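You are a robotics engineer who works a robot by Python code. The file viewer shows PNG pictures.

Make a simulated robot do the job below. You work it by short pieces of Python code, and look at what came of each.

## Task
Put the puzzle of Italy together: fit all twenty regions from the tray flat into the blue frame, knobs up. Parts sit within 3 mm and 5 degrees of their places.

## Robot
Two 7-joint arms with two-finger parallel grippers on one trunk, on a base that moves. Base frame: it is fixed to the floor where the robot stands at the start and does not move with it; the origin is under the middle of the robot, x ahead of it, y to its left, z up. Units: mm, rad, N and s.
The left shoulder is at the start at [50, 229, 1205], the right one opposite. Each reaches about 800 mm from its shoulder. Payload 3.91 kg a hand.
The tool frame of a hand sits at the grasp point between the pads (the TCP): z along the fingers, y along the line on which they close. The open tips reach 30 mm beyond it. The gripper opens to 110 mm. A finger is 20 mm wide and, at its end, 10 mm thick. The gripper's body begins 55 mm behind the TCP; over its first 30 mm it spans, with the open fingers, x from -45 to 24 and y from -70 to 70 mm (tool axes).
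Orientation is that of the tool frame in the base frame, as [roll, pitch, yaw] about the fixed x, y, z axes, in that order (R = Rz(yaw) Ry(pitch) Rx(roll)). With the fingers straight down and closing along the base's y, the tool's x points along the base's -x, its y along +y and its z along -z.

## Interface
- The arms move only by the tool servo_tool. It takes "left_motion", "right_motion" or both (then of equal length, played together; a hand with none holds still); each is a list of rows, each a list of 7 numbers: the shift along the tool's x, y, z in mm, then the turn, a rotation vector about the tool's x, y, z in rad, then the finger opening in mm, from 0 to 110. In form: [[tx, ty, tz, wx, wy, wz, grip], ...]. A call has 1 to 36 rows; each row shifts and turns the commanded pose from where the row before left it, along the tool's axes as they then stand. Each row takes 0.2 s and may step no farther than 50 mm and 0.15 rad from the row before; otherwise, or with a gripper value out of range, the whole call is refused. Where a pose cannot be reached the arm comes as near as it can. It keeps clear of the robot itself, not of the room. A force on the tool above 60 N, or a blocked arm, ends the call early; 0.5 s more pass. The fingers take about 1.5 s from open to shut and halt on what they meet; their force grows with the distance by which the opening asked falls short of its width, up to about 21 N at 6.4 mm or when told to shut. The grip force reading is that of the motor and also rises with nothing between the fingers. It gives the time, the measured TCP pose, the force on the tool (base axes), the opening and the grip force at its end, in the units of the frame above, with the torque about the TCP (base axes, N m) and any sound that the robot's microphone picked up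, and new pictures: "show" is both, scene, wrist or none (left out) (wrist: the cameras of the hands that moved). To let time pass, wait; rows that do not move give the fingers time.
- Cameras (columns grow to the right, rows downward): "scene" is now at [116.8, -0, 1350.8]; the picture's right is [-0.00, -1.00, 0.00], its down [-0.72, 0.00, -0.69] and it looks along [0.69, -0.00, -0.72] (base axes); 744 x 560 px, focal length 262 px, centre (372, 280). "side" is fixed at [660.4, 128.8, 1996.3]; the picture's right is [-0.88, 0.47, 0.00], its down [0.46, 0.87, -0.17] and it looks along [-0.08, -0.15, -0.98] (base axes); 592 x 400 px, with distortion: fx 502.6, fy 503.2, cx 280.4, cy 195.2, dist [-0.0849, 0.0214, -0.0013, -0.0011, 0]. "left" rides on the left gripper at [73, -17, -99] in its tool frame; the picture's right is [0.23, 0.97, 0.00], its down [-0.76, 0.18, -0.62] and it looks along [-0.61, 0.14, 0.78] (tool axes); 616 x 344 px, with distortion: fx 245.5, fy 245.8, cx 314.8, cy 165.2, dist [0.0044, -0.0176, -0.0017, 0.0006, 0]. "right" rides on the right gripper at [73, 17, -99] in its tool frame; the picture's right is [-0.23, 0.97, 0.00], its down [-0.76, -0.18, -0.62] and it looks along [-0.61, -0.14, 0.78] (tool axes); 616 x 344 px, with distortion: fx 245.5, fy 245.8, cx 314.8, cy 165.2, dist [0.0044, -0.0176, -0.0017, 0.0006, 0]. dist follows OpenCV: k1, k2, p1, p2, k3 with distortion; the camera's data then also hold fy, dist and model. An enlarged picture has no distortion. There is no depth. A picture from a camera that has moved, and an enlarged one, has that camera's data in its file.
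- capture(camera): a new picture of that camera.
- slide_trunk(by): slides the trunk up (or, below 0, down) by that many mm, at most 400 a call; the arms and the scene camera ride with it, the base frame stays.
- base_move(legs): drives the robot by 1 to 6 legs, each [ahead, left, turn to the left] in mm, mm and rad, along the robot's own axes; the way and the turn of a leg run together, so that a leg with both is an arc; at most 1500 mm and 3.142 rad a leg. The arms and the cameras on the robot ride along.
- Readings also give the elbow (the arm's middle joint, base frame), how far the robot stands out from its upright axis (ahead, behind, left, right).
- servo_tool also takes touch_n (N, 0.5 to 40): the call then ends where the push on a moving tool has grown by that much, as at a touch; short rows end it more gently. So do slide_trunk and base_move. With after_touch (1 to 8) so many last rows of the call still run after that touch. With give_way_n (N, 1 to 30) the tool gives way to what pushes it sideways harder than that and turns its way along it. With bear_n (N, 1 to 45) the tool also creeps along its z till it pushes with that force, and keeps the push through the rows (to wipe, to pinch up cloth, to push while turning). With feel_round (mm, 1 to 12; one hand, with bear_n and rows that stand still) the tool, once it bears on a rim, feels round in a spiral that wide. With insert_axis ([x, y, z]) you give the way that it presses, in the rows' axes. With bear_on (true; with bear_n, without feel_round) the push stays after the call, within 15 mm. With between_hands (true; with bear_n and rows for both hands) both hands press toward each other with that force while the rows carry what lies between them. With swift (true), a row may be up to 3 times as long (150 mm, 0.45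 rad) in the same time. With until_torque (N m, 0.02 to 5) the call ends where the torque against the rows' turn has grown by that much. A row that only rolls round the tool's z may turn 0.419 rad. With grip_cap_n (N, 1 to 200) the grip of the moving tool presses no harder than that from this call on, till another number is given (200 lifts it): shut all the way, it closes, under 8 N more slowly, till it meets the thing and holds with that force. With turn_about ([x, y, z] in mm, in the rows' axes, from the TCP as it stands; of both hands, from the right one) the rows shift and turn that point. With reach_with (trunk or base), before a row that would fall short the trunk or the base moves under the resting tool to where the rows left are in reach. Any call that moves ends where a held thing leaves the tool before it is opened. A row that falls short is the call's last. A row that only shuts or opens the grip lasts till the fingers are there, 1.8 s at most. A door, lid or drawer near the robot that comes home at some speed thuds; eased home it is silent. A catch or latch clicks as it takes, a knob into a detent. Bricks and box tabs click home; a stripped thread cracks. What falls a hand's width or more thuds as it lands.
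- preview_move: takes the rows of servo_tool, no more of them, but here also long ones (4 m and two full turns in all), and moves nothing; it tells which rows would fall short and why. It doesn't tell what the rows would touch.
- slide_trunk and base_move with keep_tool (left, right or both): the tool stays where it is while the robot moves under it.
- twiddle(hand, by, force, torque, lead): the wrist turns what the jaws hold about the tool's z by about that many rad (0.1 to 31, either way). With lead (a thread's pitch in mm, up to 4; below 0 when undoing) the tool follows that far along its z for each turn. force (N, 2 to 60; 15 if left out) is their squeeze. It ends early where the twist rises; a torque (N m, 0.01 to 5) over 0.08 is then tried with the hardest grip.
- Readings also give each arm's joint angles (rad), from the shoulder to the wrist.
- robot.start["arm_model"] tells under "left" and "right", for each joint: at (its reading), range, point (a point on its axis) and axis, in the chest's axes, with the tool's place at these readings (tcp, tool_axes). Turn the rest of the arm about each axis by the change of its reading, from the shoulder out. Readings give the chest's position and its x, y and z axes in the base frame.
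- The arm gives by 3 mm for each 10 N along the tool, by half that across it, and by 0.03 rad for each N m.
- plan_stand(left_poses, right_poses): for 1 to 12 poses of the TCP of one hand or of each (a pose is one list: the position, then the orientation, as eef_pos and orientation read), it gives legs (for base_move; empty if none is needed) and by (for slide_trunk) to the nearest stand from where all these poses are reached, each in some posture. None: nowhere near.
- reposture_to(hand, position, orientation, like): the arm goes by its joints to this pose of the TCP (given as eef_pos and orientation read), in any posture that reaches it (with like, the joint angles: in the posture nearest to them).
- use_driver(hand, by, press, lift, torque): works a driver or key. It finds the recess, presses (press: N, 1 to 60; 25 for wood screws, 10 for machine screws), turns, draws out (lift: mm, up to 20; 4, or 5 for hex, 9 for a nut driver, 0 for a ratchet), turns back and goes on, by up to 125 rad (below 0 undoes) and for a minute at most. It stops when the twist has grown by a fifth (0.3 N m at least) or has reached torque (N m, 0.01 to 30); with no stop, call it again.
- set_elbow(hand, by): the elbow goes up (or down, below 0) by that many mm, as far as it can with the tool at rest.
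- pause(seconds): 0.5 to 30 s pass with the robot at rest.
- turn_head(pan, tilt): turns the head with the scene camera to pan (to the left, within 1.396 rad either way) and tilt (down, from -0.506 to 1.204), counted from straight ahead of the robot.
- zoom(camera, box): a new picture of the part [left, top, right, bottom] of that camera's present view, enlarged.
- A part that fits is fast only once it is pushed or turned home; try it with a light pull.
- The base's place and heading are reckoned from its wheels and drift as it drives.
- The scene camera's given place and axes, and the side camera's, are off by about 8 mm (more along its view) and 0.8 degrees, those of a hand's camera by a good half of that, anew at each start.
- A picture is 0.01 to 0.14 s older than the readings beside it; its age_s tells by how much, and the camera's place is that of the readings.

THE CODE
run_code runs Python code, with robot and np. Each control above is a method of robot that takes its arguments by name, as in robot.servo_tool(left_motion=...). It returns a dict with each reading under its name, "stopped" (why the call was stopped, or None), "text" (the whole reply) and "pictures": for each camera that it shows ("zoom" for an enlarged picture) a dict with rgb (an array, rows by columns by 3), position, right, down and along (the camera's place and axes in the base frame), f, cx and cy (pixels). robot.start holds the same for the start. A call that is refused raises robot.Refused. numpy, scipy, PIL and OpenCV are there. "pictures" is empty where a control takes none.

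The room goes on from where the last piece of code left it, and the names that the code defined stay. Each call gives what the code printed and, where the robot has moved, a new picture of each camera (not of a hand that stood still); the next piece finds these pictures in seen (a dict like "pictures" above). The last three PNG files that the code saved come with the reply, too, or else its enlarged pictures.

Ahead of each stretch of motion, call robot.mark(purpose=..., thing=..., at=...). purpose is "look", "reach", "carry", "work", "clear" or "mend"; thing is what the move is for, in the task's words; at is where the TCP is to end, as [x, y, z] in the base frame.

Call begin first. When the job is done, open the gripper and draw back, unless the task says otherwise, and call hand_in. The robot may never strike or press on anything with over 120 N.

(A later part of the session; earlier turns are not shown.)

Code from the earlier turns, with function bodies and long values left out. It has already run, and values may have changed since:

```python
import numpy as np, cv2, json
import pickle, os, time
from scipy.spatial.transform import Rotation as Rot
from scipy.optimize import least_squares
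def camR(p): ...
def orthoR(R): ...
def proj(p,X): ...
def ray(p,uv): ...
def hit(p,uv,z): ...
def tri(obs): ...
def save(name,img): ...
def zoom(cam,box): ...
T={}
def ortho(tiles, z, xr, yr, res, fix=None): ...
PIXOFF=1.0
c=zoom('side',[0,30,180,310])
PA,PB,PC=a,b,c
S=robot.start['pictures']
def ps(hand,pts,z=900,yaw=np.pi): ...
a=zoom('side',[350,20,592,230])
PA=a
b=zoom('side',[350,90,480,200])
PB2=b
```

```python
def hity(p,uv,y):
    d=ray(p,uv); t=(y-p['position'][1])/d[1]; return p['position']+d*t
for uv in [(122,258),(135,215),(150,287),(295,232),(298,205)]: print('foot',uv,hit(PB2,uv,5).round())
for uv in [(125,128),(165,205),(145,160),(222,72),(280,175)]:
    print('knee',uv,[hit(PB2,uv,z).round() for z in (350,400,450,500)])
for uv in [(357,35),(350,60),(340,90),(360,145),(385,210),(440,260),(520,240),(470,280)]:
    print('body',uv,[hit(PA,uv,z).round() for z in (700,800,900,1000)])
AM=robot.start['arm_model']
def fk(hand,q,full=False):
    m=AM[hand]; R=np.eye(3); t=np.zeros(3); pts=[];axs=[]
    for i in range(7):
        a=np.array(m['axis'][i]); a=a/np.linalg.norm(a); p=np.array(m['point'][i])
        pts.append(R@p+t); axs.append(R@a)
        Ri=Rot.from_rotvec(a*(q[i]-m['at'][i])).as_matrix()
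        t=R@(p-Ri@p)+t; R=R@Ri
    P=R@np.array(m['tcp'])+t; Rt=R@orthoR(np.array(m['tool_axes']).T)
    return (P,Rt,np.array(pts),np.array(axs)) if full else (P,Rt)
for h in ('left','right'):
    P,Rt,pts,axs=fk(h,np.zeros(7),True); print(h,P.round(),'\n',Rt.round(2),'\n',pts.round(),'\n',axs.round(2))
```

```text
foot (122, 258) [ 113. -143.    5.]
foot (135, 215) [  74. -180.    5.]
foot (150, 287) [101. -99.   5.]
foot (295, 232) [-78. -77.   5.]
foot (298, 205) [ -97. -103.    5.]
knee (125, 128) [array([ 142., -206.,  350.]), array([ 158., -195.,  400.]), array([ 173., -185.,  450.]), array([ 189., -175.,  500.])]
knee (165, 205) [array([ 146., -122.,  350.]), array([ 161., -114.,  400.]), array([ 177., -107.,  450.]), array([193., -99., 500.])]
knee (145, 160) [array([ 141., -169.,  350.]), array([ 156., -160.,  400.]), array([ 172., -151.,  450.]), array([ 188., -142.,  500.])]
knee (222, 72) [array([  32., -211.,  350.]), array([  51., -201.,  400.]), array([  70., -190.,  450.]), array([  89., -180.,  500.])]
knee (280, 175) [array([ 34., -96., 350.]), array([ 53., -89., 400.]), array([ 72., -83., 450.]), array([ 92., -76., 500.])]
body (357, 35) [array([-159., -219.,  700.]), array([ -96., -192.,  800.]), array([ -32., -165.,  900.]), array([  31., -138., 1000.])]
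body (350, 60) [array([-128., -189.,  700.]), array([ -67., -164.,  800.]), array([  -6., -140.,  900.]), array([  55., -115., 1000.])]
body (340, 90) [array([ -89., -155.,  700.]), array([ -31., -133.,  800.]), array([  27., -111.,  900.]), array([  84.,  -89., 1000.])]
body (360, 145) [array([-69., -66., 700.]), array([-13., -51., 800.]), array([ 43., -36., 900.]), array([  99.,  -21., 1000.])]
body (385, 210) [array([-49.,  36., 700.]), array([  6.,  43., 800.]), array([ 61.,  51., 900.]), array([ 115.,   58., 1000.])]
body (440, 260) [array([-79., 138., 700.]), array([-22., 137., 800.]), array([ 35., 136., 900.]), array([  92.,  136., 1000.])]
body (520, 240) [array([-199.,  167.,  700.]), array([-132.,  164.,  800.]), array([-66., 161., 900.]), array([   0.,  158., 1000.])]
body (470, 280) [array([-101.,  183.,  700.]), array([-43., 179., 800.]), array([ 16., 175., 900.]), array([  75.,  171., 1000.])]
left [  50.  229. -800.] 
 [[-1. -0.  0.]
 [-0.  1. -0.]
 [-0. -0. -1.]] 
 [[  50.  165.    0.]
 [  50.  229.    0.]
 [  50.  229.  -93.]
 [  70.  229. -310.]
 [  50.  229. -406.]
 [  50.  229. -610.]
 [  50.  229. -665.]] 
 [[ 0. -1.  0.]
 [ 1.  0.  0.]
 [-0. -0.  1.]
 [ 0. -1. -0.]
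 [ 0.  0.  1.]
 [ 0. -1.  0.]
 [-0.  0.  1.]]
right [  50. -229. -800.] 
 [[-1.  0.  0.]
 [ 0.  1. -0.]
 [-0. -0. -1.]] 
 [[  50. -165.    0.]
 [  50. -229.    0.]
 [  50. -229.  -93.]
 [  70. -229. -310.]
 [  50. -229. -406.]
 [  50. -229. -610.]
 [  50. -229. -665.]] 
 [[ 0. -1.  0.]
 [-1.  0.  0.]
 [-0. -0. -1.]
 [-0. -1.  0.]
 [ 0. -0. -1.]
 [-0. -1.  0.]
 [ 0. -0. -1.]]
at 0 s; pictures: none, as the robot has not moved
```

```python
def corr(t,d):
    # d: 6-vector: shift (cam axes, mm), rotvec (cam axes)
    R=orthoR(camR(t)); o=dict(t)
    o['position']=t['position']+R.T@d[:3]
    R2=Rot.from_rotvec(d[3:6]).as_matrix().T@R
    o['right'],o['down'],o['along']=R2
    return o
CAMS=['side','scene','left','right']
def gray(im): return cv2.cvtColor(im,cv2.COLOR_RGB2GRAY).astype(np.float32)
def hp(g,s=6): return cv2.GaussianBlur(g,(0,0),1.0)-cv2.GaussianBlur(g,(0,0),s)
def match(ref,img):
    r=cv2.matchTemplate(img,ref,cv2.TM_CCOEFF_NORMED); _,mx,_,(j,i)=cv2.minMaxLoc(r)
    if 0<i<r.shape[0]-1 and 0<j<r.shape[1]-1:
        di=0.5*(r[i-1,j]-r[i+1,j])/(r[i-1,j]-2*r[i,j]+r[i+1,j]); dj=0.5*(r[i,j-1]-r[i,j+1])/(r[i,j-1]-2*r[i,j]+r[i,j+1])
        return mx,i+di-(r.shape[0]-1)/2,j+dj-(r.shape[1]-1)/2
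    return 0,0,0
# features given in the left top view's pixels (z=860)
fe=[('F',(530,172)),('F',(580,170)),('F',(640,165)),('F',(705,165)),('F',(560,217)),('F',(640,212)),('F',(700,208)),
('C',(241,280)),('C',(320,205)),('C',(352,258)),('C',(375,150)),('C',(403,350)),('C',(391,408)),('C',(424,437)),('C',(462,414)),('C',(505,485)),('C',(530,470)),('C',(562,502)),('C',(590,525)),('C',(368,318)),('C',(273,256)),('C',(208,245)),('C',(603,575)),('C',(612,521)),('C',(463,460)),('C',(403,175)),
('P',(1176,240)),('P',(1310,325)),('P',(1455,280)),('P',(1278,122)),('P',(1107,412)),('P',(925,605)),('P',(1083,572)),('P',(1398,556)),('P',(1270,670)),('P',(1470,458)),('P',(1393,291))]
FE=[[k,np.array([920-0.6*v,500-0.6*u,860.])] for k,(u,v) in fe]
FE+= [['P',np.array([920-0.6*752,500-0.6*1052,860.])],['P',np.array([920-0.6*683,500-0.6*1422,860.])]]
D={c:np.zeros(6) for c in CAMS}; H={'F':860.,'C':852.,'P':860.}
def patch(c,X,half,res=0.3):
    return ortho(T[c],X[2],(X[0]-half,X[0]+half),(X[1]-half,X[1]+half),res,fix=lambda t:corr(t,D[c]))
def do_match(search,half=10.5):
    obs=[]
    for n,(k,X) in enumerate(FE):
        X=X.copy();X[2]=H[k]
        rc='left' if n<len(fe) else 'right'
        ref=hp(gray(patch(rc,X,half)))
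        obs.append((n,rc,proj(corr(T[rc][0],D[rc]),X),1.0))
        for c in CAMS:
            if c==rc: continue
            im=patch(c,X,half+search)
            m,di,dj=match(ref,hp(gray(im)))
            if m>0.72:
                Y=X+np.array([-di*0.3,-dj*0.3,0]); obs.append((n,c,proj(corr(T[c][0],D[c]),Y),m))
    return obs
def ba(obs):
    N=len(FE)
    x0=np.concatenate([np.concatenate([D[c] for c in CAMS]),[H['F'],H['C'],H['P']],np.concatenate([f[1][:2] for f in FE])])
    sig={'side':(6,0.01),'scene':(6,0.01),'left':(3,0.006),'right':(3,0.006)}
    def res(x):
        cams={c:corr(T[c][0],x[6*i:6*i+6]) for i,c in enumerate(CAMS)}
        h=dict(zip('FCP',x[24:27])); P=x[27:].reshape(-1,2); r=[]
        for n,c,uv,m in obs:
            r.append((hit(cams[c],uv,h[FE[n][0]])[:2]-P[n])/0.1)
        for i,c in enumerate(CAMS):
            r.append(x[6*i:6*i+3]/sig[c][0]); r.append(x[6*i+3:6*i+6]/sig[c][1])
        return np.concatenate(r)
    s=least_squares(res,x0,loss='soft_l1',x_scale='jac')
    x=s.x
    for i,c in enumerate(CAMS): D[c]=x[6*i:6*i+6]
    H.update(zip('FCP',x[24:27]))
    for n in range(N): FE[n][1][:2]=x[27+2*n:29+2*n]
    r=s.fun[:2*len(obs)].reshape(-1,2)*0.1
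    print('n',len(obs),'rms',np.sqrt((r**2).mean()),'max',np.abs(r).max(),H)
    for c in CAMS: print(c,D[c].round(4),sum(o[1]==c for o in obs))
    return r
t0=time.time()
obs=do_match(21); r=ba(obs); print(time.time()-t0)
obs=do_match(3); r=ba(obs)
```

```text
n 141 rms 0.007984659301469044 max 0.08555429973245054 {'F': np.float64(1273.320880798124), 'C': np.float64(1273.2794921392033), 'P': np.float64(1273.307151454092)}
side [ 2.495298e+02 -4.577300e+00  7.301552e+02  3.000000e-04 -1.000000e-04
 -6.000000e-04] 38
scene [-1.280325e+02 -1.352106e+02  2.333186e+02  3.000000e-04  1.000000e-04
 -3.000000e-04] 38
left [-1.46336e+01 -3.84850e+01 -2.51070e+00  2.00000e-04  1.00000e-04
 -3.00000e-04] 37
right [ 2.894906e+02  4.899400e+00 -1.725000e-01  0.000000e+00  1.000000e-04
  8.000000e-04] 28
165.31553983688354
n 108 rms 0.0002482193172568018 max 0.0010500553076226993 {'F': np.float64(1271.4867778371276), 'C': np.float64(1271.48677681919), 'P': np.float64(1271.486632979179)}
side [0. 0. 0. 0. 0. 0.] 0
scene [  -6.4653 -110.4329  215.0387    0.       -0.        0.    ] 39
left [-126.4742  -86.6604  -36.221     0.       -0.       -0.    ] 39
right [164.6075   0.2369   0.743   -0.       0.      -0.    ] 30
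at 0 s; pictures: none, as the robot has not moved
```

```python
FE=[[k,np.array([920-0.6*v,500-0.6*u,860.])] for k,(u,v) in fe]
FE+= [['P',np.array([920-0.6*752,500-0.6*1052,860.])],['P',np.array([920-0.6*683,500-0.6*1422,860.])]]
D={c:np.zeros(6) for c in CAMS}; H={'F':860.,'C':852.,'P':860.}
def ortho(tiles,z,xr,yr,res,fix=None,interp=cv2.INTER_LINEAR):
    nx=int(round((xr[1]-xr[0])/res)); ny=int(round((yr[1]-yr[0])/res))
    xs=xr[1]-res*np.arange(nx+1); ys=yr[1]-res*np.arange(ny+1)
    X,Y=np.meshgrid(xs,ys,indexing='ij'); P=np.stack([X,Y,np.full_like(X,z)],-1)
    out=np.zeros(X.shape+(3,),np.float32); W=np.zeros(X.shape,np.float32)
    for t in tiles:
        tt=fix(t) if fix else t; h,w=t['rgb'].shape[:2]
        cs=proj(tt,P[[0,0,-1,-1],[0,-1,0,-1]])
        if cs[:,0].max()<0 or cs[:,0].min()>w or cs[:,1].max()<0 or cs[:,1].min()>h: continue
        uv=proj(tt,P).astype(np.float32)-0.5*PIXOFF
        wt=np.minimum(np.minimum(uv[...,0],w-1-uv[...,0]),np.minimum(uv[...,1],h-1-uv[...,1]))
        wt=np.clip(wt,0,30)
        if wt.max()<=0: continue
        im=cv2.remap(t['rgb'],uv[...,0],uv[...,1],interp).astype(np.float32)
        out+=im*wt[...,None];W+=wt
    return (out/np.maximum(W,1e-6)[...,None]+0.5).astype(np.uint8)
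def ba(obs):
    N=len(FE)
    x0=np.concatenate([np.concatenate([D[c] for c in CAMS]),[H['F'],H['C'],H['P']],np.concatenate([f[1][:2] for f in FE])])
    sig={'side':(6,0.01),'scene':(6,0.01),'left':(3,0.006),'right':(3,0.006)}
    idx={c:np.array([o[0] for o in obs if o[1]==c]) for c in CAMS}; UV={c:np.array([o[2] for o in obs if o[1]==c]) for c in CAMS}
    kk=np.array(['FCP'.index(f[0]) for f in FE])
    def res(x):
        P=np.c_[x[27:].reshape(-1,2),x[24:27][kk]]; r=[]
        for i,c in enumerate(CAMS):
            r.append((proj(corr(T[c][0],x[6*i:6*i+6]),P[idx[c]])-UV[c]).ravel()/0.3)
        for i,c in enumerate(CAMS):
            r.append(x[6*i:6*i+3]/sig[c][0]); r.append(x[6*i+3:6*i+6]/sig[c][1])
        return np.concatenate(r)
    s=least_squares(res,x0,loss='soft_l1',x_scale='jac',max_nfev=60)
    x=s.x
    for i,c in enumerate(CAMS): D[c]=x[6*i:6*i+6]
    H.update(zip('FCP',x[24:27]))
    for n in range(N): FE[n][1][:2]=x[27+2*n:29+2*n]
    r=s.fun[:2*len(obs)].reshape(-1,2)*0.3
    print('n',len(obs),'rms px',np.sqrt((r**2).mean()),'med',np.median(np.abs(r)),'max',np.abs(r).max(),H)
    for c in CAMS: print(c,D[c].round(4),sum(o[1]==c for o in obs))
    return r
np.set_printoptions(suppress=True,linewidth=160)
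t0=time.time()
obs=do_match(21); r=ba(obs); print(time.time()-t0)
obs=do_match(3); r=ba(obs)
```

```text
n 141 rms px 5.3953667685703195 med 0.06987205617230074 max 88.62973607203458 {'F': np.float64(867.1930429317828), 'C': np.float64(858.8749112314895), 'P': np.float64(864.9471133509371)}
side [ 3.8009  1.2956 -1.9836  0.001   0.0018 -0.0015] 38
scene [ 4.2876  1.0843  8.9349  0.0046  0.0055 -0.0025] 38
left [-0.0799  0.4275 -0.3354  0.0031 -0.0007 -0.0044] 37
right [ 0.1302 -0.154  -0.3193 -0.0023 -0.004   0.0024] 28
7.699731111526489
n 139 rms px 0.1061644837923276 med 0.054633451255597265 max 0.5419965359557182 {'F': np.float64(867.3326152633159), 'C': np.float64(858.9896075303725), 'P': np.float64(865.160512207543)}
side [ 2.8912  1.173  -1.9011  0.0009  0.0028 -0.0016] 36
scene [ 4.2519  1.0482  8.9342  0.0046  0.0054 -0.0026] 38
left [-0.0582  0.4259 -0.4437  0.0032 -0.0006 -0.0044] 37
right [ 0.2045 -0.259  -0.3063 -0.0024 -0.0038  0.0024] 28
at 0 s; pictures: none, as the robot has not moved
```

```python
RES=0.2
TXR=(430,910);TYR=(-470,-5)
def fx(c): return lambda t:corr(t,D[c])
OT=ortho(T['side'],H['P'],TXR,TYR,RES,fix=fx('side'))
save('tray.png',OT[::2,::2])
FXR=(400,880);FYR=(30,460)
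OC={c:ortho(T[c],H['C'],FXR,FYR,RES,fix=fx(c)) for c in ('left','scene','side')}
OF={c:ortho(T[c],H['F'],FXR,FYR,RES,fix=fx(c)) for c in ('left','scene','side')}
save('a.png',OC['left'][:1100,500:2100][:, ::1][:, :])
o=ortho(T['right'],H['P'],(560,700),(-380,-150),0.15,fix=fx('right')); save('b.png',o)
```

```text
at 0 s; pictures: tray.png, a.png, b.png
```

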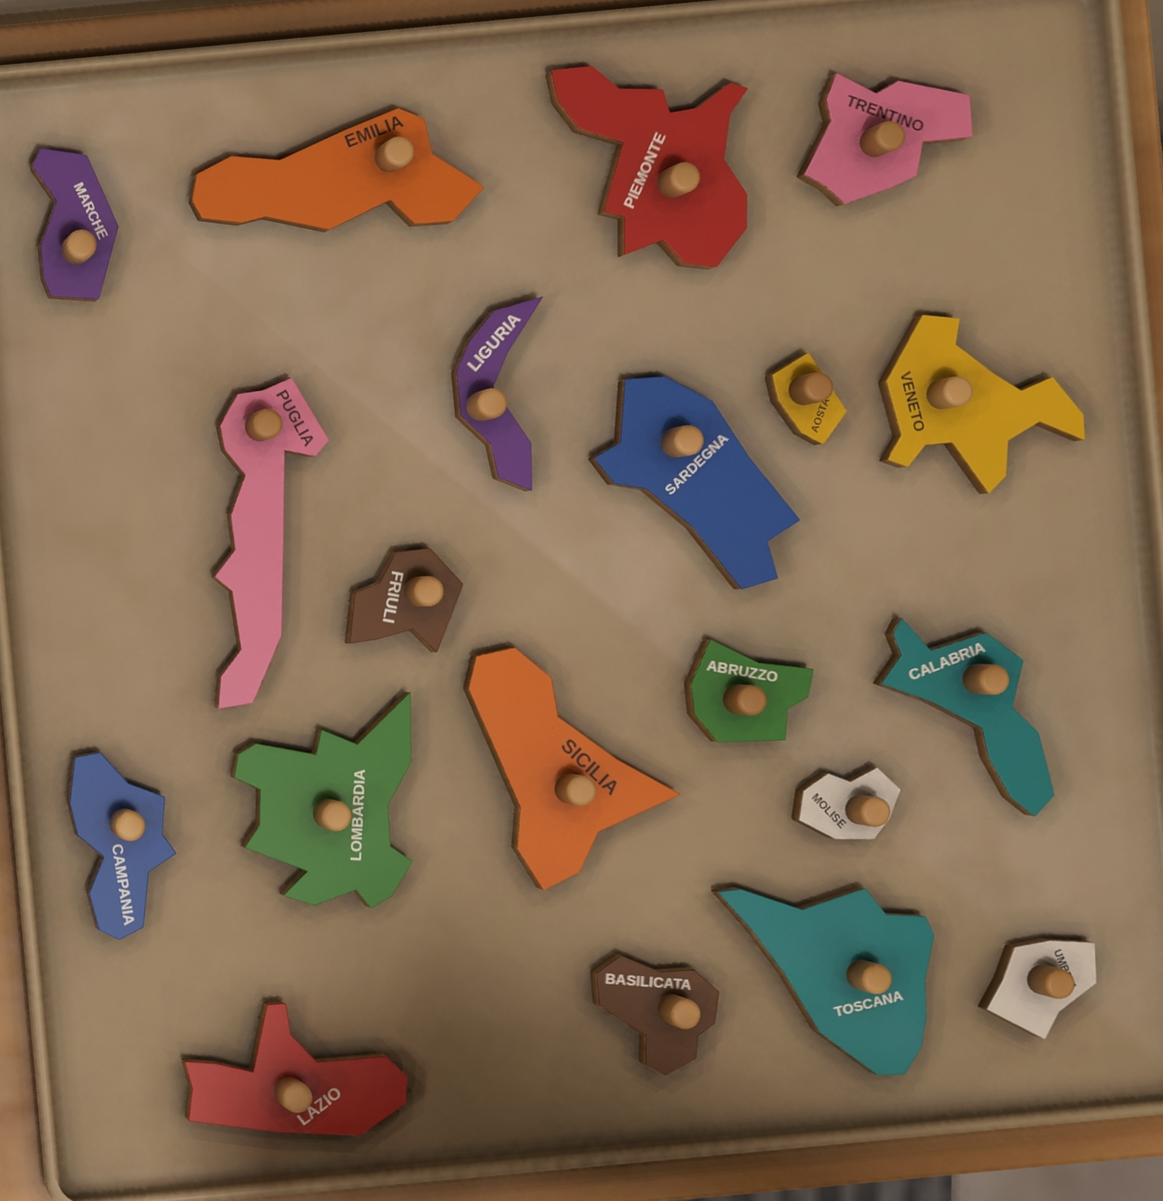

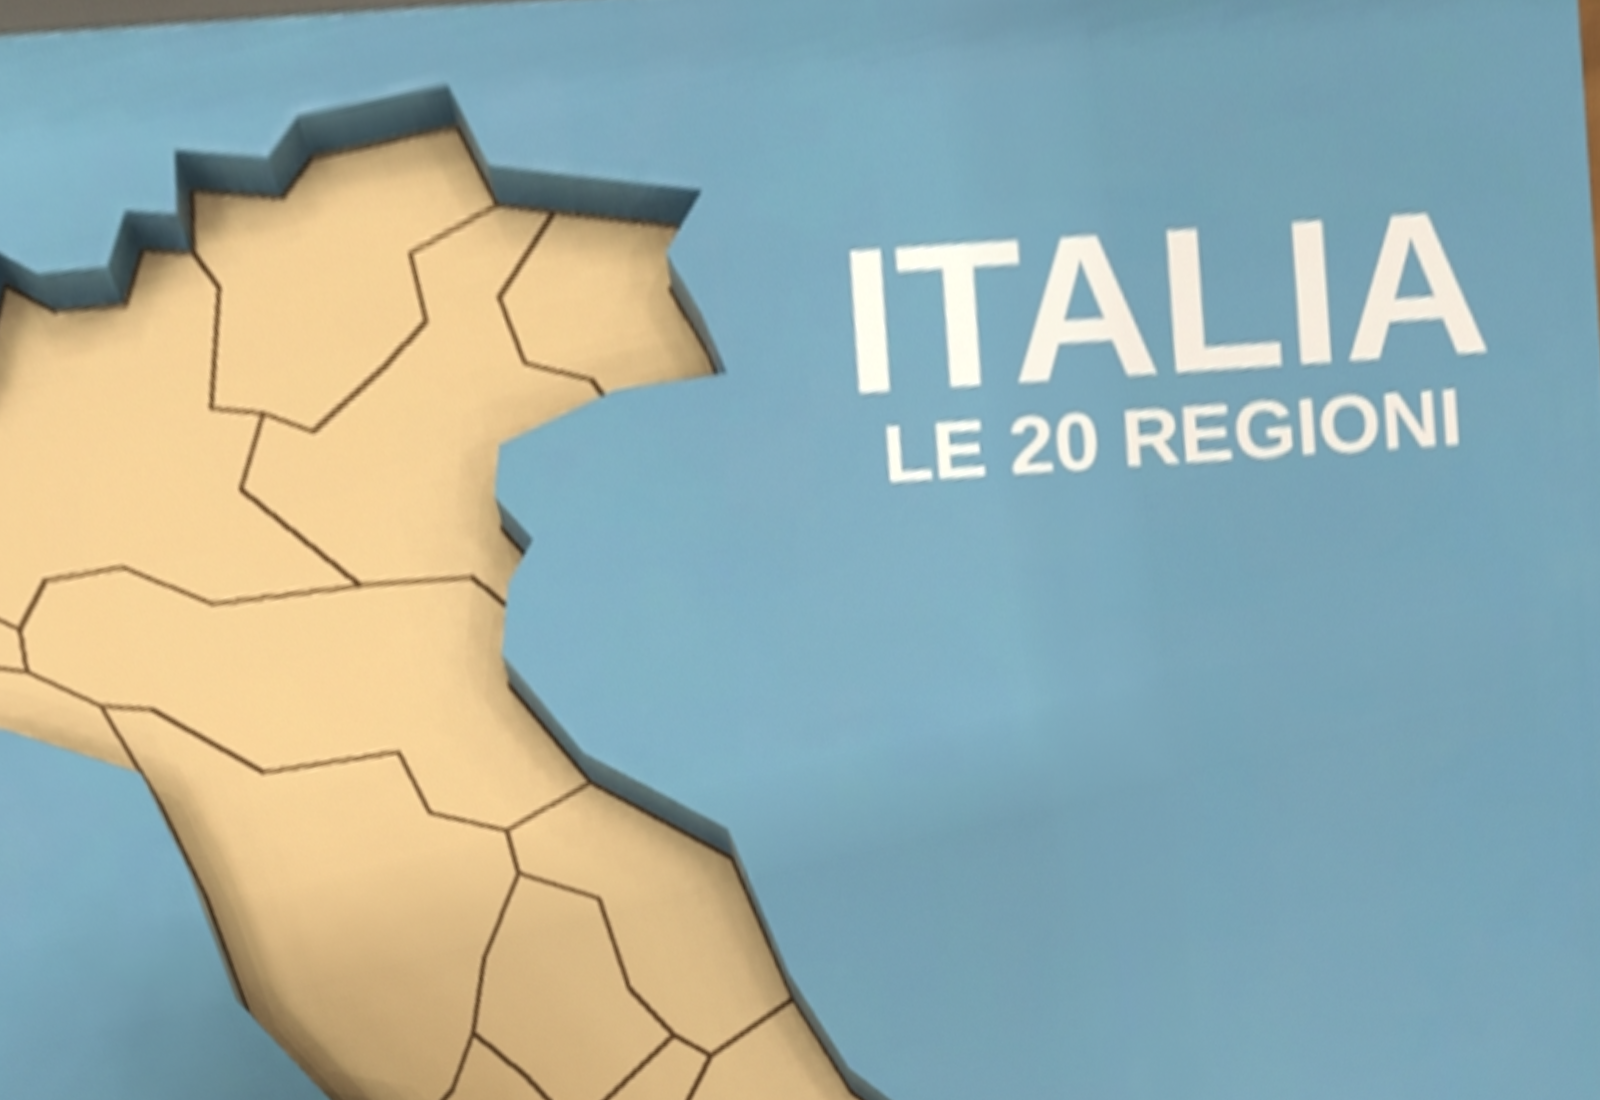

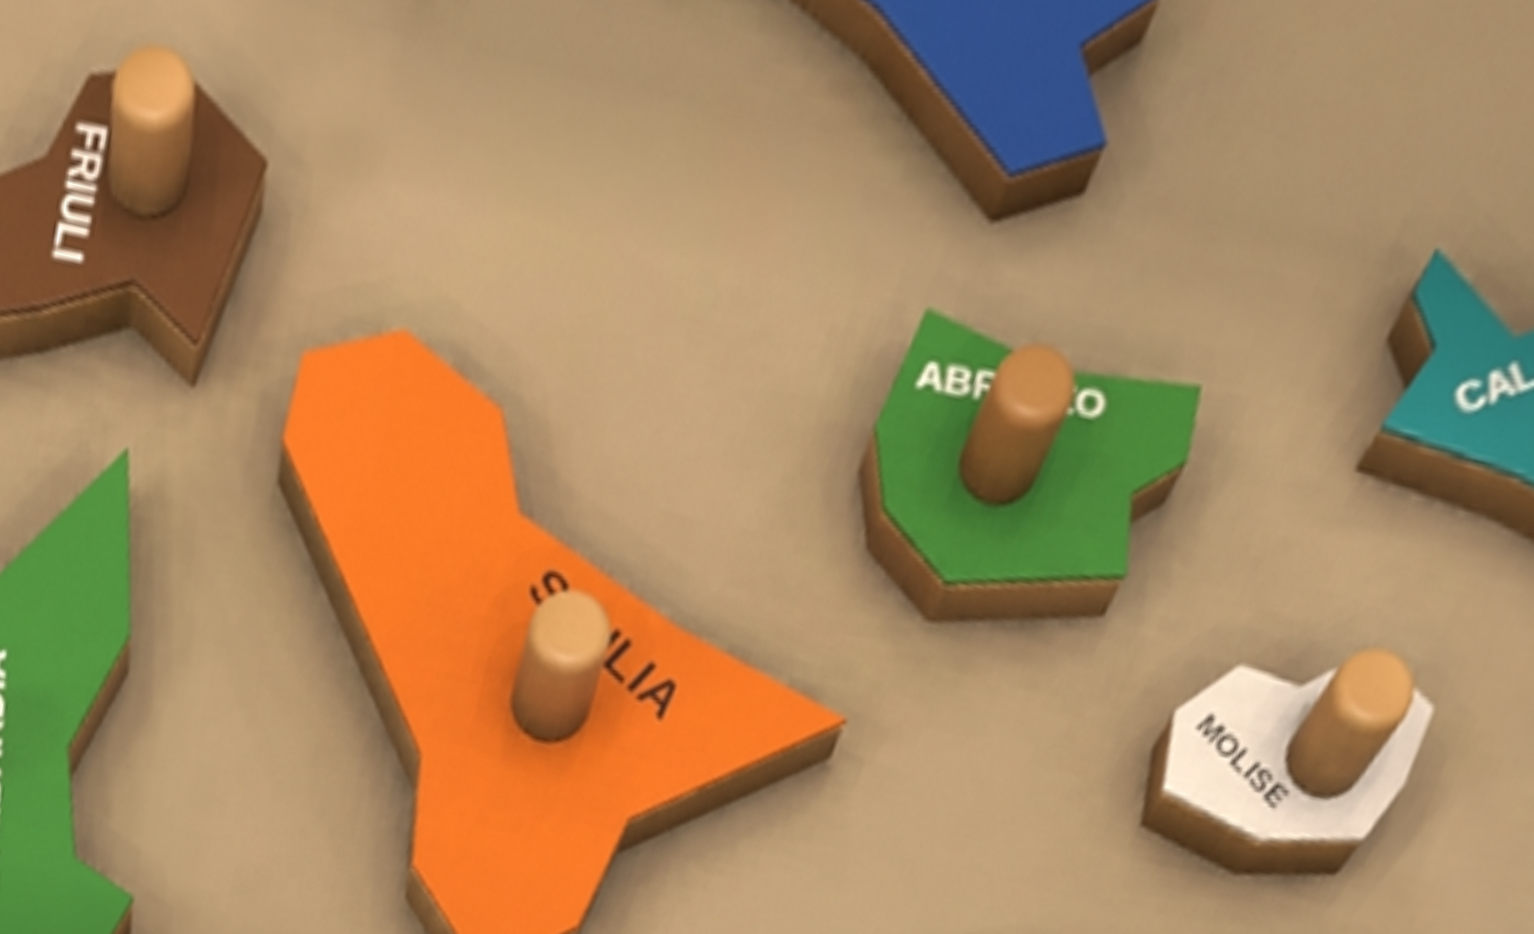

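```python
def blue_mask(im):
    im=im.astype(np.float32); return (im[...,2]-im[...,0])
# composite: floor lines from the floor-level view drawn onto the rim-level view
def comp(c):
    f=OF[c].copy(); g=gray(OC[c]); bh=cv2.morphologyEx(g,cv2.MORPH_BLACKHAT,np.ones((9,9),np.uint8))
    inside=(blue_mask(OF[c])<0)
    f[inside]=(235,215,170)
    f[(bh>25)&(blue_mask(OC[c])<0)]=(200,0,0)
    return f
cl=comp('left'); cs=comp('scene')
save('a.png',cl[0:1100,0:1500]); save('b.png',cl[700:1900,700:2150]); save('c.png',cs[1200:2400,300:2000])
```

```text
at 0 s; pictures: a.png, b.png, c.png
```

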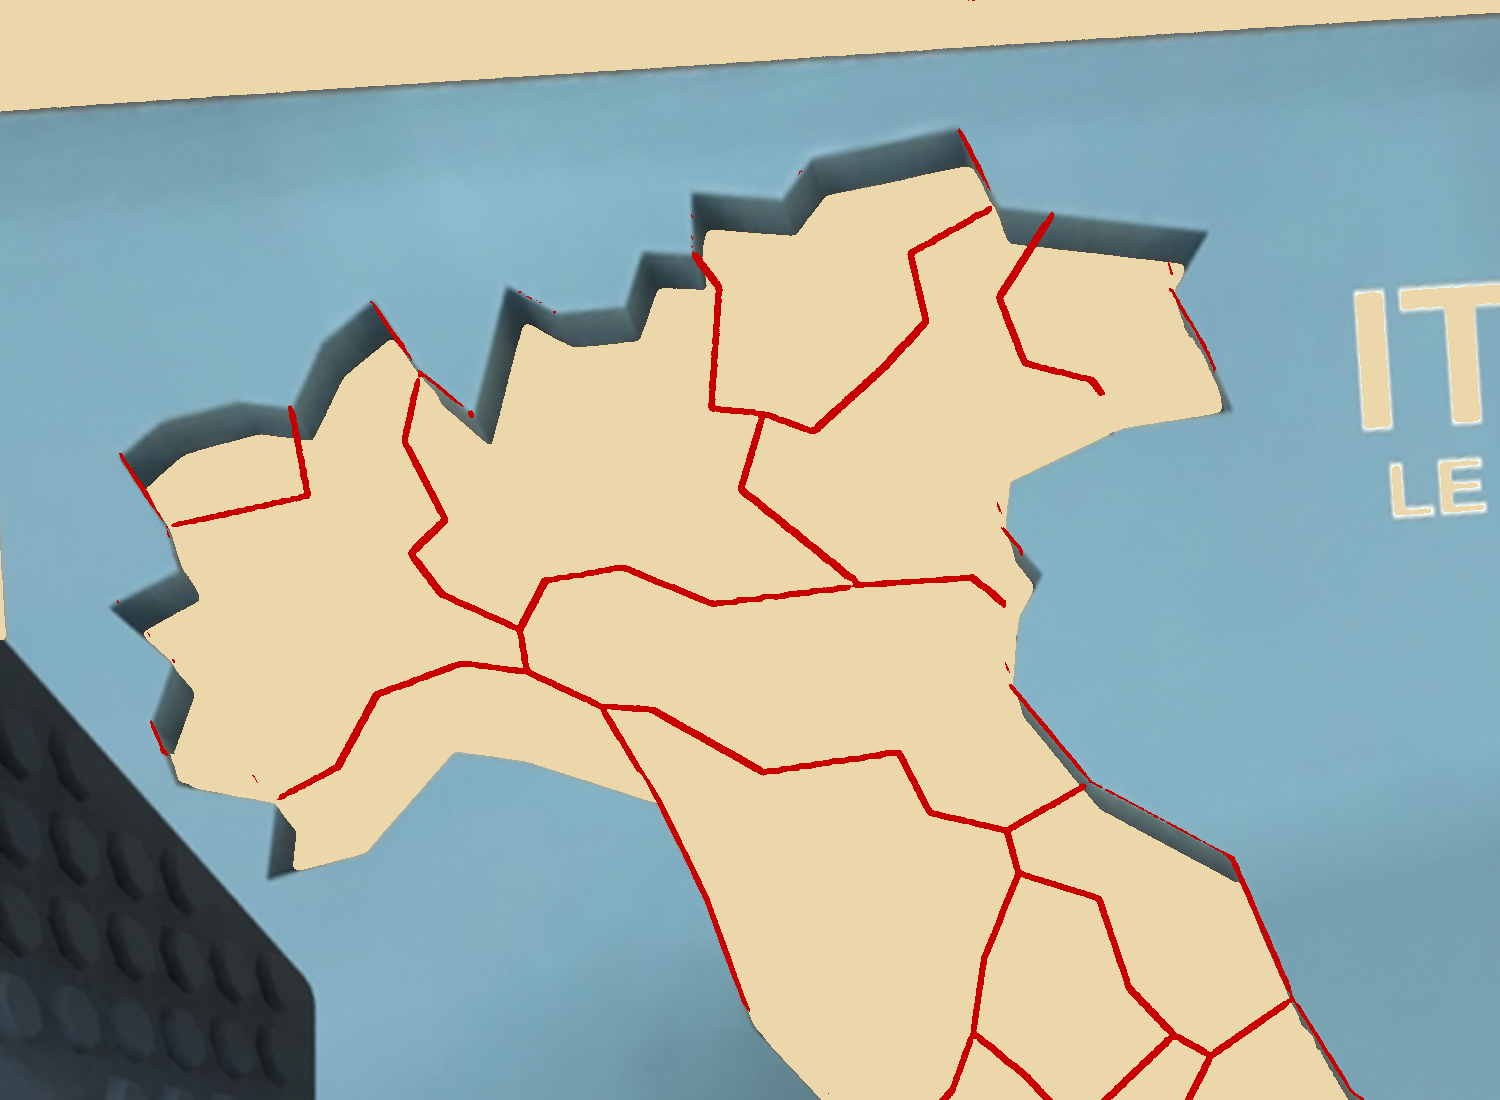

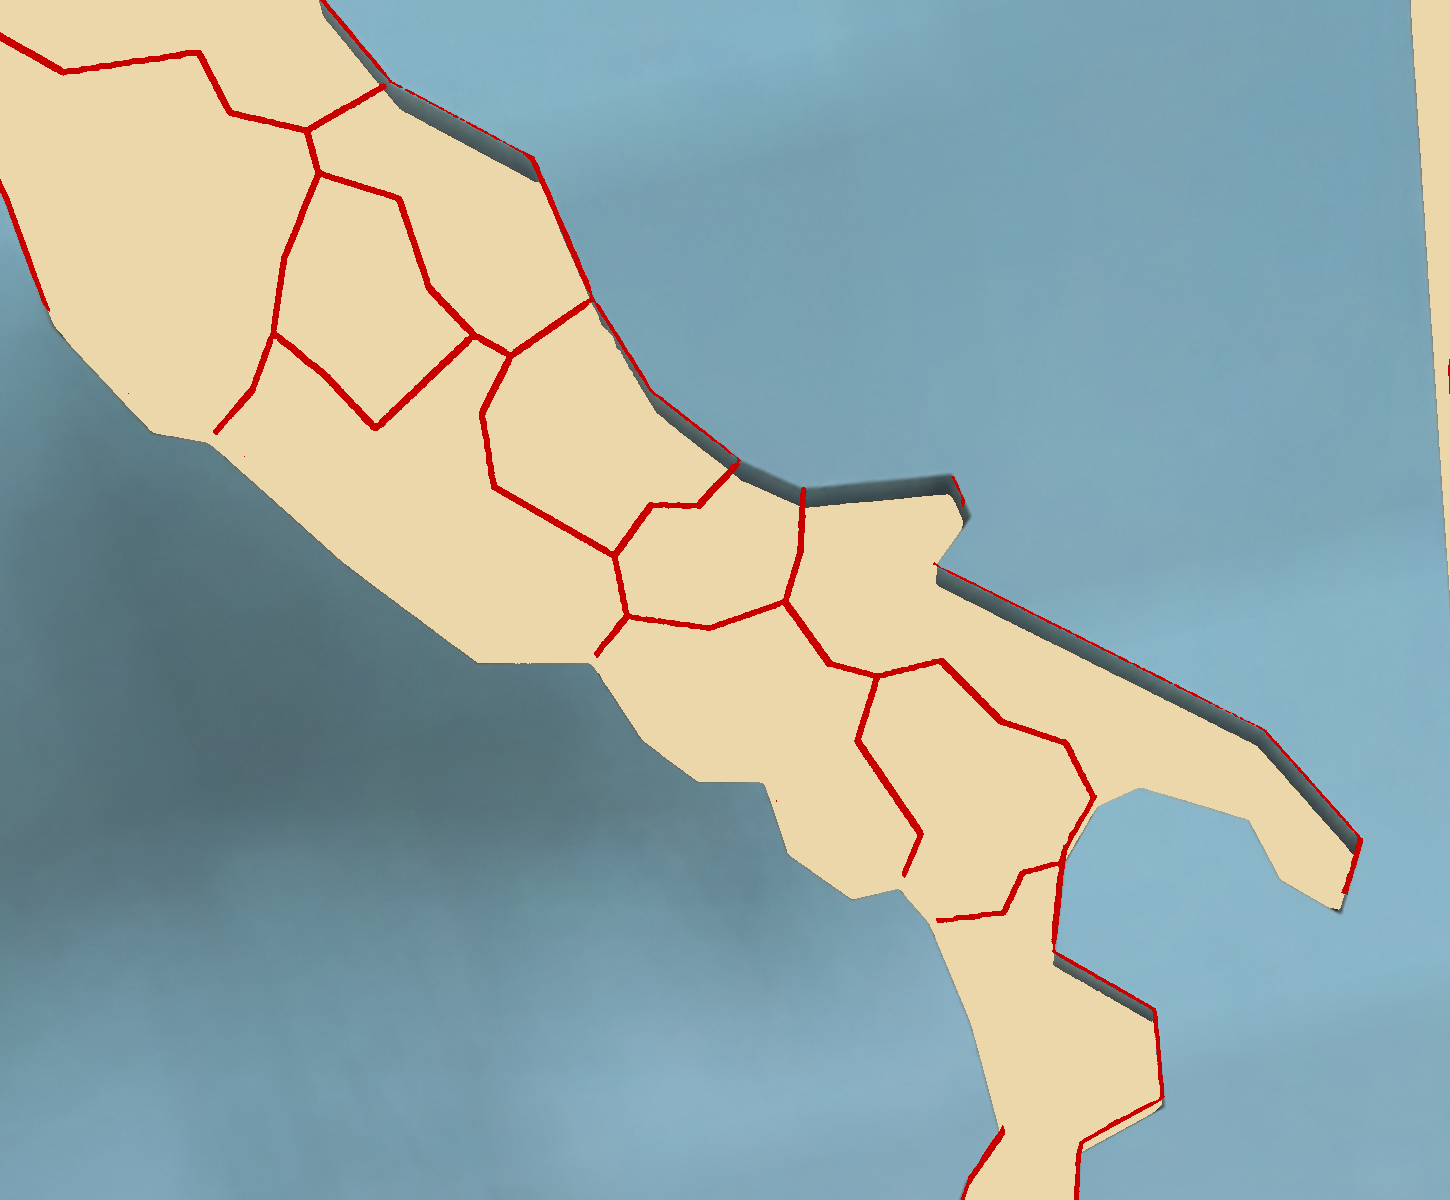

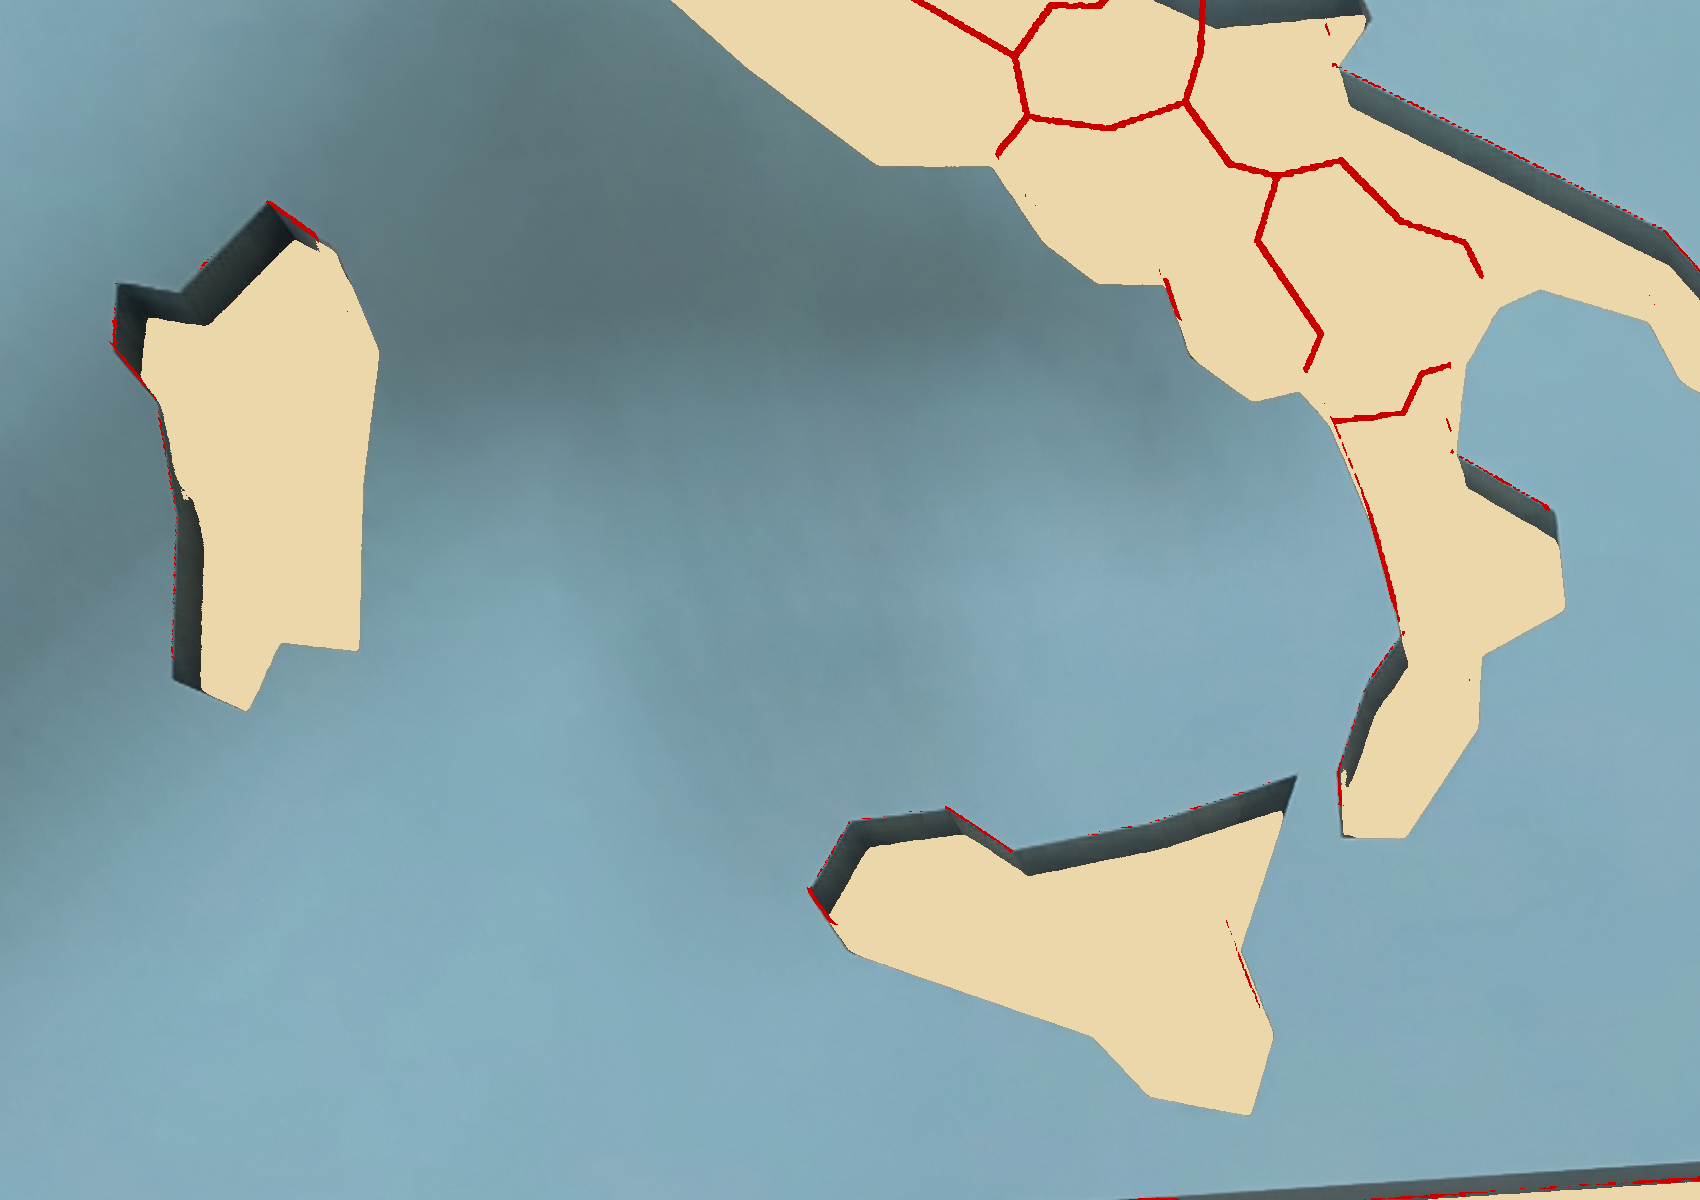

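```python
cpx=[(120,455),(162,422),(240,401),(291,407),(322,343),(373,301),(420,372),(473,413),(508,287),(556,313),(625,306),(642,251),(692,254),(692,191),(783,198),(811,158),(960,127),(998,205),(1052,212),(1208,231),(1173,288),(1211,353),(1231,411),(1124,430),(1011,483),(1005,527),(1042,573),(1020,617),(1013,685),(1091,782),(1234,857),(1294,998),(1353,1090),(1440,1160),(1504,1187),(1653,1174),(1671,1217),(1638,1264),(1966,1430),(2063,1540),(2042,1614),(1980,1580),(1948,1521),(1840,1489),(1798,1507),(1766,1562),(1756,1651),(1857,1709),(1865,1807),(1783,1853),(1778,1928),(1706,2037),(1641,2036),(1637,1971),(1665,1886),(1700,1833),(1669,1721),(1629,1624),(1599,1590),(1552,1600),(1488,1555),(1463,1484),(1397,1482),(1342,1441),(1291,1364),(1177,1363),(1044,1265),(907,1144),(852,1133),(751,1025),(704,899),(657,803),(527,763),(456,753),(367,853),(267,880),(275,804),(177,785),(150,722),(172,662),(109,607),(180,569),(166,527)]
ipx=[(308,495),(405,441),(445,519),(411,553),(443,595),(520,629),(527,671),(463,663),(377,694),(338,767),(603,707),(653,710),(763,772),(899,752),(930,812),(1007,830),(1018,873),(984,959),(974,1034),(953,1089),(1099,899),(1129,988),(1174,1035),(1026,1076),(1076,1128),(1210,1055),(1182,1114),(1194,1187),(1314,1255),(1351,1205),(1399,1205),(1327,1316),(1409,1328),(1486,1301),(1501,1249),(1529,1363),(1578,1376),(1557,1440),(1621,1533),(1641,1360),(1701,1421),(1766,1443),(1704,1612),(1722,1573),(545,580),(623,567),(713,604),(859,585),(972,577),(741,489),(763,413),(712,408),(719,287),(814,431),(885,367),(926,321),(911,253),(1000,297),(1025,362),(1092,380)]
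apx=[(417,1483),(481,1492),(569,1401),(637,1450),(679,1552),(663,1688),(659,1850),(581,1843),(547,1911),(472,1879),(476,1715),(458,1603),(411,1545)]
spx=[(1108,2090),(1149,2022),(1247,2008),(1314,2050),(1451,2023),(1597,1974),(1541,2150),(1573,2235),(1550,2315),(1449,2296),(1393,2237),(1148,2152)]
V={}
for pre,l in (('c',cpx),('i',ipx),('a',apx),('s',spx)):
    for n,(u,v) in enumerate(l): V[f'{pre}{n}']=np.array([880-0.2*v,460-0.2*u])
def cr(a,b): return ' '.join(f'c{i}' for i in range(a,b+1))
REG={'Aosta':cr(0,3)+' i0 c82',
'Piemonte':cr(3,6)+' i1 i2 i3 i4 i5 i6 i7 i8 i9 '+cr(76,82)+' i0',
'Lombardia':cr(6,12)+' i52 i51 i50 i49 i47 i46 i45 i44 i5 i4 i3 i2 i1',
'Trentino':cr(12,17)+' i56 i55 i54 i53 i50 i51 i52',
'Veneto':'c17 c18 i57 i58 i59 '+cr(23,27)+' i48 i47 i49 i50 i53 i54 i55 i56',
'Friuli':cr(18,23)+' i59 i58 i57',
'Emilia':cr(27,29)+' i15 i14 i13 i12 i11 i10 i6 i5 i44 i45 i46 i47 i48',
'Liguria':cr(71,76)+' i9 i8 i7 i6 i10',
'Toscana':cr(67,71)+' i10 i11 i12 i13 i14 i15 i16 i17 i18 i19',
'Marche':cr(29,31)+' i25 i22 i21 i20 i16 i15',
'Umbria':'i16 i20 i21 i22 i24 i23 i18 i17',
'Lazio':cr(64,67)+' i19 i18 i23 i24 i22 i25 i26 i27 i28 i31',
'Abruzzo':cr(31,33)+' i30 i29 i28 i27 i26 i25',
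'Molise':'c33 c34 i34 i33 i32 i31 i28 i29 i30',
'Campania':cr(58,64)+' i31 i32 i33 i35 i36 i37 i38',
'Puglia':cr(34,44)+' i41 i40 i39 i36 i35 i33 i34',
'Basilicata':'c44 c45 i43 i42 c57 c58 i38 i37 i36 i39 i40 i41',
'Calabria':cr(45,57)+' i42 i43',
'Sardegna':' '.join(f'a{i}' for i in range(len(apx))),
'Sicilia':' '.join(f's{i}' for i in range(len(spx)))}
REG={k:v.split() for k,v in REG.items()}
def area(P): return 0.5*np.sum(P[:,0]*np.roll(P[:,1],-1)-P[:,1]*np.roll(P[:,0],-1))
for k in REG:
    if area(np.array([V[v] for v in REG[k]]))<0: REG[k]=REG[k][::-1]
EC={}
for k,l in REG.items():
    for a,b in zip(l,l[1:]+l[:1]): EC[(a,b)]=k
COAST=[e for e in EC if (e[1],e[0]) not in EC]; INNER=[e for e in EC if (e[1],e[0]) in EC and e[0]<e[1]]
print(len(COAST),len(cpx)+len(apx)+len(spx),len(INNER))
from scipy.ndimage import gaussian_filter1d
class Ort:
    def __init__(s,im,xr,yr,res): s.im=im.astype(np.float32); s.x1=xr[1]; s.y1=yr[1]; s.res=res
    def px(s,P): P=np.asarray(P); return np.stack([(s.y1-P[...,1])/s.res,(s.x1-P[...,0])/s.res],-1)
    def at(s,P):
        uv=s.px(P).astype(np.float32); sh=uv.shape[:-1]; uv=uv.reshape(sh[0],-1,2)
        return cv2.remap(s.im,uv[...,0],uv[...,1],cv2.INTER_LINEAR).reshape(sh+(3,))
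def edge_samples(a,b,step=1.5,margin=1.2):
    L=np.linalg.norm(b-a); n=max(int((L-2*margin)/step)+1,1)
    t=np.linspace(margin/L,1-margin/L,n) if n>1 else np.array([0.5])
    return t
def profiles(o,P,N,w,ds=0.05,al=0.6):
    s=np.arange(-w,w+1e-9,ds); Tn=np.stack([-N[:,1],N[:,0]],-1); a=np.linspace(-al,al,5)
    Q=P[:,None,None,:]+s[None,:,None,None]*N[:,None,None,:]+a[None,None,:,None]*Tn[:,None,None,:]
    return s,o.at(Q).mean(2)
def first_edge(s,pr,thr=18,frac=0.3,sm=2.0):
    # first strong colour step when walking from s[0]
    g=np.linalg.norm(gaussian_filter1d(pr,sm,axis=1,order=1,mode='nearest'),axis=2)/(s[1]-s[0])
    out=np.full(len(pr),np.nan)
    for i in range(len(pr)):
        gi=g[i]; th=max(thr,frac*gi.max())
        pk=np.where((gi[1:-1]>=gi[:-2])&(gi[1:-1]>gi[2:])&(gi[1:-1]>th))[0]+1
        if len(pk):
            j=pk[0]; lo=j;hi=j
            while lo>0 and gi[lo-1]>0.6*gi[j] and gi[lo-1]<=gi[lo]: lo-=1
            while hi<len(gi)-1 and gi[hi+1]>0.6*gi[j] and gi[hi+1]<=gi[hi]: hi+=1
            ww=gi[lo:hi+1]-0.6*gi[j]; out[i]=(s[lo:hi+1]*ww).sum()/ww.sum()
    return out
def dark_line(s,pr):
    g=gaussian_filter1d(pr.mean(2),1.5,axis=1); out=np.full(len(pr),np.nan)
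    for i in range(len(pr)):
        gi=g[i]; bg=np.linspace(gi[:3].mean(),gi[-3:].mean(),len(gi)); d=1-gi/np.maximum(bg,1)
        if d.max()>0.2 and abs(gi[0]-gi[-1])<0.15*gi[0] and pr[i,0,0]>pr[i,0,2]+20 and pr[i,-1,0]>pr[i,-1,2]+20:
            ww=np.clip(d-0.4*d.max(),0,None); out[i]=(s*ww).sum()/ww.sum()
    return out
oF={c:Ort(OF[c],FXR,FYR,RES) for c in OF}; oC={c:Ort(OC[c],FXR,FYR,RES) for c in OC}
def nrm(a,b): d=(b-a)/np.linalg.norm(b-a); return np.array([d[1],-d[0]])  # outward for ccw
keys=list(V); ki={k:i for i,k in enumerate(keys)}
RIM=0.3
for it in range(2):
    M=[]
    for kind,edges in ((0,COAST),(1,INNER)):
        for (a,b) in edges:
            t=edge_samples(V[a],V[b]); n=nrm(V[a],V[b]); P=V[a]+t[:,None]*(V[b]-V[a])+(n*RIM if kind==0 and it else 0); N=np.tile(n,(len(t),1))
            for ci,c in enumerate(('left','scene','side')):
                if kind==0:
                    s,pr=profiles(oF[c],P,-N,1.3); d=-first_edge(s,pr); d[~(pr[:,0,2]>pr[:,0,0]+8)]=np.nan
                else:
                    s,pr=profiles(oC[c],P,N,1.5); d=dark_line(s,pr)
                for p,dd in zip(P,d):
                    if np.isfinite(dd): M.append((ki[a],ki[b],kind,ci,*(p+dd*n)))
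    M=np.array(M); ia,ib,kind,ci=[M[:,j].astype(int) for j in range(4)]; Q=M[:,4:6]
    V0=np.array([V[k] for k in keys])
    def res(x):
        W=x[:-1].reshape(-1,2); d=W[ib]-W[ia]; d/=np.linalg.norm(d,axis=1)[:,None]; n=np.c_[d[:,1],-d[:,0]]
        return np.r_[(((Q-W[ia])*n).sum(1)-x[-1]*(kind==0))/0.08,(W-V0).ravel()/1.0]
    s=least_squares(res,np.r_[V0.ravel(),RIM],loss='cauchy'); RIM=s.x[-1]
    for k,w in zip(keys,s.x[:-1].reshape(-1,2)): V[k]=w
    r=s.fun[:len(M)]*0.08
    print('RIM',RIM,[(kk,cc,np.median(r[(kind==kk)&(ci==cc)]).round(3),np.median(np.abs(r[(kind==kk)&(ci==cc)])).round(3)) for kk in (0,1) for cc in range(3)])
for e in COAST+INNER:
    m=(ia==ki[e[0]])&(ib==ki[e[1]])
    if m.sum()<4 or np.median(np.abs(r[m]))>0.12: print(e,m.sum(),np.median(np.abs(r[m])) if m.sum() else None)
```

```text
108 108 77
RIM 0.03468629082967071 [(0, 0, np.float64(-0.003), np.float64(0.033)), (0, 1, np.float64(0.007), np.float64(0.157)), (0, 2, np.float64(0.027), np.float64(0.259)), (1, 0, np.float64(0.003), np.float64(0.027)), (1, 1, np.float64(-0.0), np.float64(0.025)), (1, 2, np.float64(-0.006), np.float64(0.026))]
RIM 0.12874159490559642 [(0, 0, np.float64(-0.003), np.float64(0.034)), (0, 1, np.float64(0.007), np.float64(0.154)), (0, 2, np.float64(0.025), np.float64(0.261)), (1, 0, np.float64(0.003), np.float64(0.027)), (1, 1, np.float64(-0.001), np.float64(0.024)), (1, 2, np.float64(-0.005), np.float64(0.025))]
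('c3', 'c2') 12 0.2015062969374307
('c1', 'c0') 12 0.17359819191693493
('c81', 'c80') 18 0.19829325774230672
('c77', 'c76') 24 0.2543390173468537
('c5', 'c4') 16 0.20678544869852505
('c16', 'c15') 57 0.24899393694231062
('c15', 'c14') 18 0.22354033365268627
('c27', 'c26') 15 0.1991613201227527
('c24', 'c23') 48 0.28168741947279907
('c18', 'c17') 18 0.37916717532321065
('c23', 'c22') 39 0.4810317040917388
('c20', 'c19') 24 0.12008923050939005
('c19', 'c18') 60 0.21947393582785416
('c75', 'c74') 26 0.14077483922856282
('c74', 'c73') 36 0.3213524550814877
('c73', 'c72') 24 0.35706952399117686
('c72', 'c71') 54 0.27948091960133903
('c68', 'c67') 18 0.14789242024716923
('c31', 'c30') 57 0.13220729520926863
('c30', 'c29') 60 0.19303546300913124
('c65', 'c64') 42 0.31828823246338234
('c34', 'c33') 24 0.29813262059282075
('c62', 'c61') 24 0.2605757425518216
('c60', 'c59') 27 0.15779761589387556
('c59', 'c58') 15 0.2756295979732426
('c44', 'c43') 15 0.20543199121292802
('c43', 'c42') 42 0.18602634211136823
('c41', 'c40') 24 0.1869953428937663
('c39', 'c38') 57 0.12000573940268996
('c38', 'c37') 144 0.16635765397011668
('c37', 'c36') 21 0.2524618981776333
('c35', 'c34') 57 0.3101774583789799
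('c45', 'c44') 24 0.30365256511852357
('c55', 'c54') 18 0.3843807840689627
('c54', 'c53') 36 0.21444970535703783
('c53', 'c52') 21 0.1562103549821157
('c47', 'c46') 45 0.3337215424798595
('a2', 'a1') 48 0.34276908691895847
('s11', 's10') 81 0.2035453413835449
('s8', 's7') 20 0.2648315210772228
('s6', 's5') 69 0.1817684173887065
('s5', 's4') 57 0.35581636955385376
('s4', 's3') 54 0.35724810659181394
('s3', 's2') 27 0.13991264574645182
('s2', 's1') 36 0.416920881756381
at 0 s; pictures: none, as the robot has not moved
```

```python
CP=np.array([corr(T[c][0],D[c])['position'] for c in ('left','scene','side')])
G=(CP[ci,:2]-Q)/(CP[ci,2:3]-H['F'])
def res(x):
    W=x[:-5].reshape(-1,2); d=W[ib]-W[ia]; d/=np.linalg.norm(d,axis=1)[:,None]; n=np.c_[d[:,1],-d[:,0]]
    QQ=Q+G*x[-1]*(kind==0)[:,None]
    return np.r_[(((QQ-W[ia])*n).sum(1)-x[-4:-1][ci]*(kind==0))/0.08,(W-V0).ravel()/1.0]
s=least_squares(res,np.r_[V0.ravel(),0,.1,.1,.1,0],loss='cauchy'); print(s.x[-5:])
r=s.fun[:len(M)]*0.08
print([(kk,cc,np.median(r[(kind==kk)&(ci==cc)]).round(3),np.median(np.abs(r[(kind==kk)&(ci==cc)])).round(3)) for kk in (0,1) for cc in range(3)])
from PIL import Image
def draw_poly(im,o,P,col,sc=1,closed=True,th=1):
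    uv=(o.px(P)+0.5)*sc-0.5; cv2.polylines(im,[np.round(uv*16).astype(np.int32)],closed,col,th,cv2.LINE_AA,4)
ims=[]
for c in ('left','scene','side'):
    im=cv2.resize(OF[c],None,fx=2,fy=2,interpolation=cv2.INTER_CUBIC)
    for k in REG: draw_poly(im,oF[c],np.array([V[v] for v in REG[k]]),(255,0,0),2)
    ims.append(im[300:1400,1850:2550])
save('a.png',np.hstack(ims))
```

```text
[-22.45594129   0.09484923   0.10227935   0.13267878  -0.66103254]
[(0, 0, np.float64(0.001), np.float64(0.037)), (0, 1, np.float64(0.002), np.float64(0.044)), (0, 2, np.float64(0.002), np.float64(0.061)), (1, 0, np.float64(0.003), np.float64(0.027)), (1, 1, np.float64(-0.0), np.float64(0.025)), (1, 2, np.float64(-0.005), np.float64(0.026))]
at 0 s; pictures: none, as the robot has not moved
```

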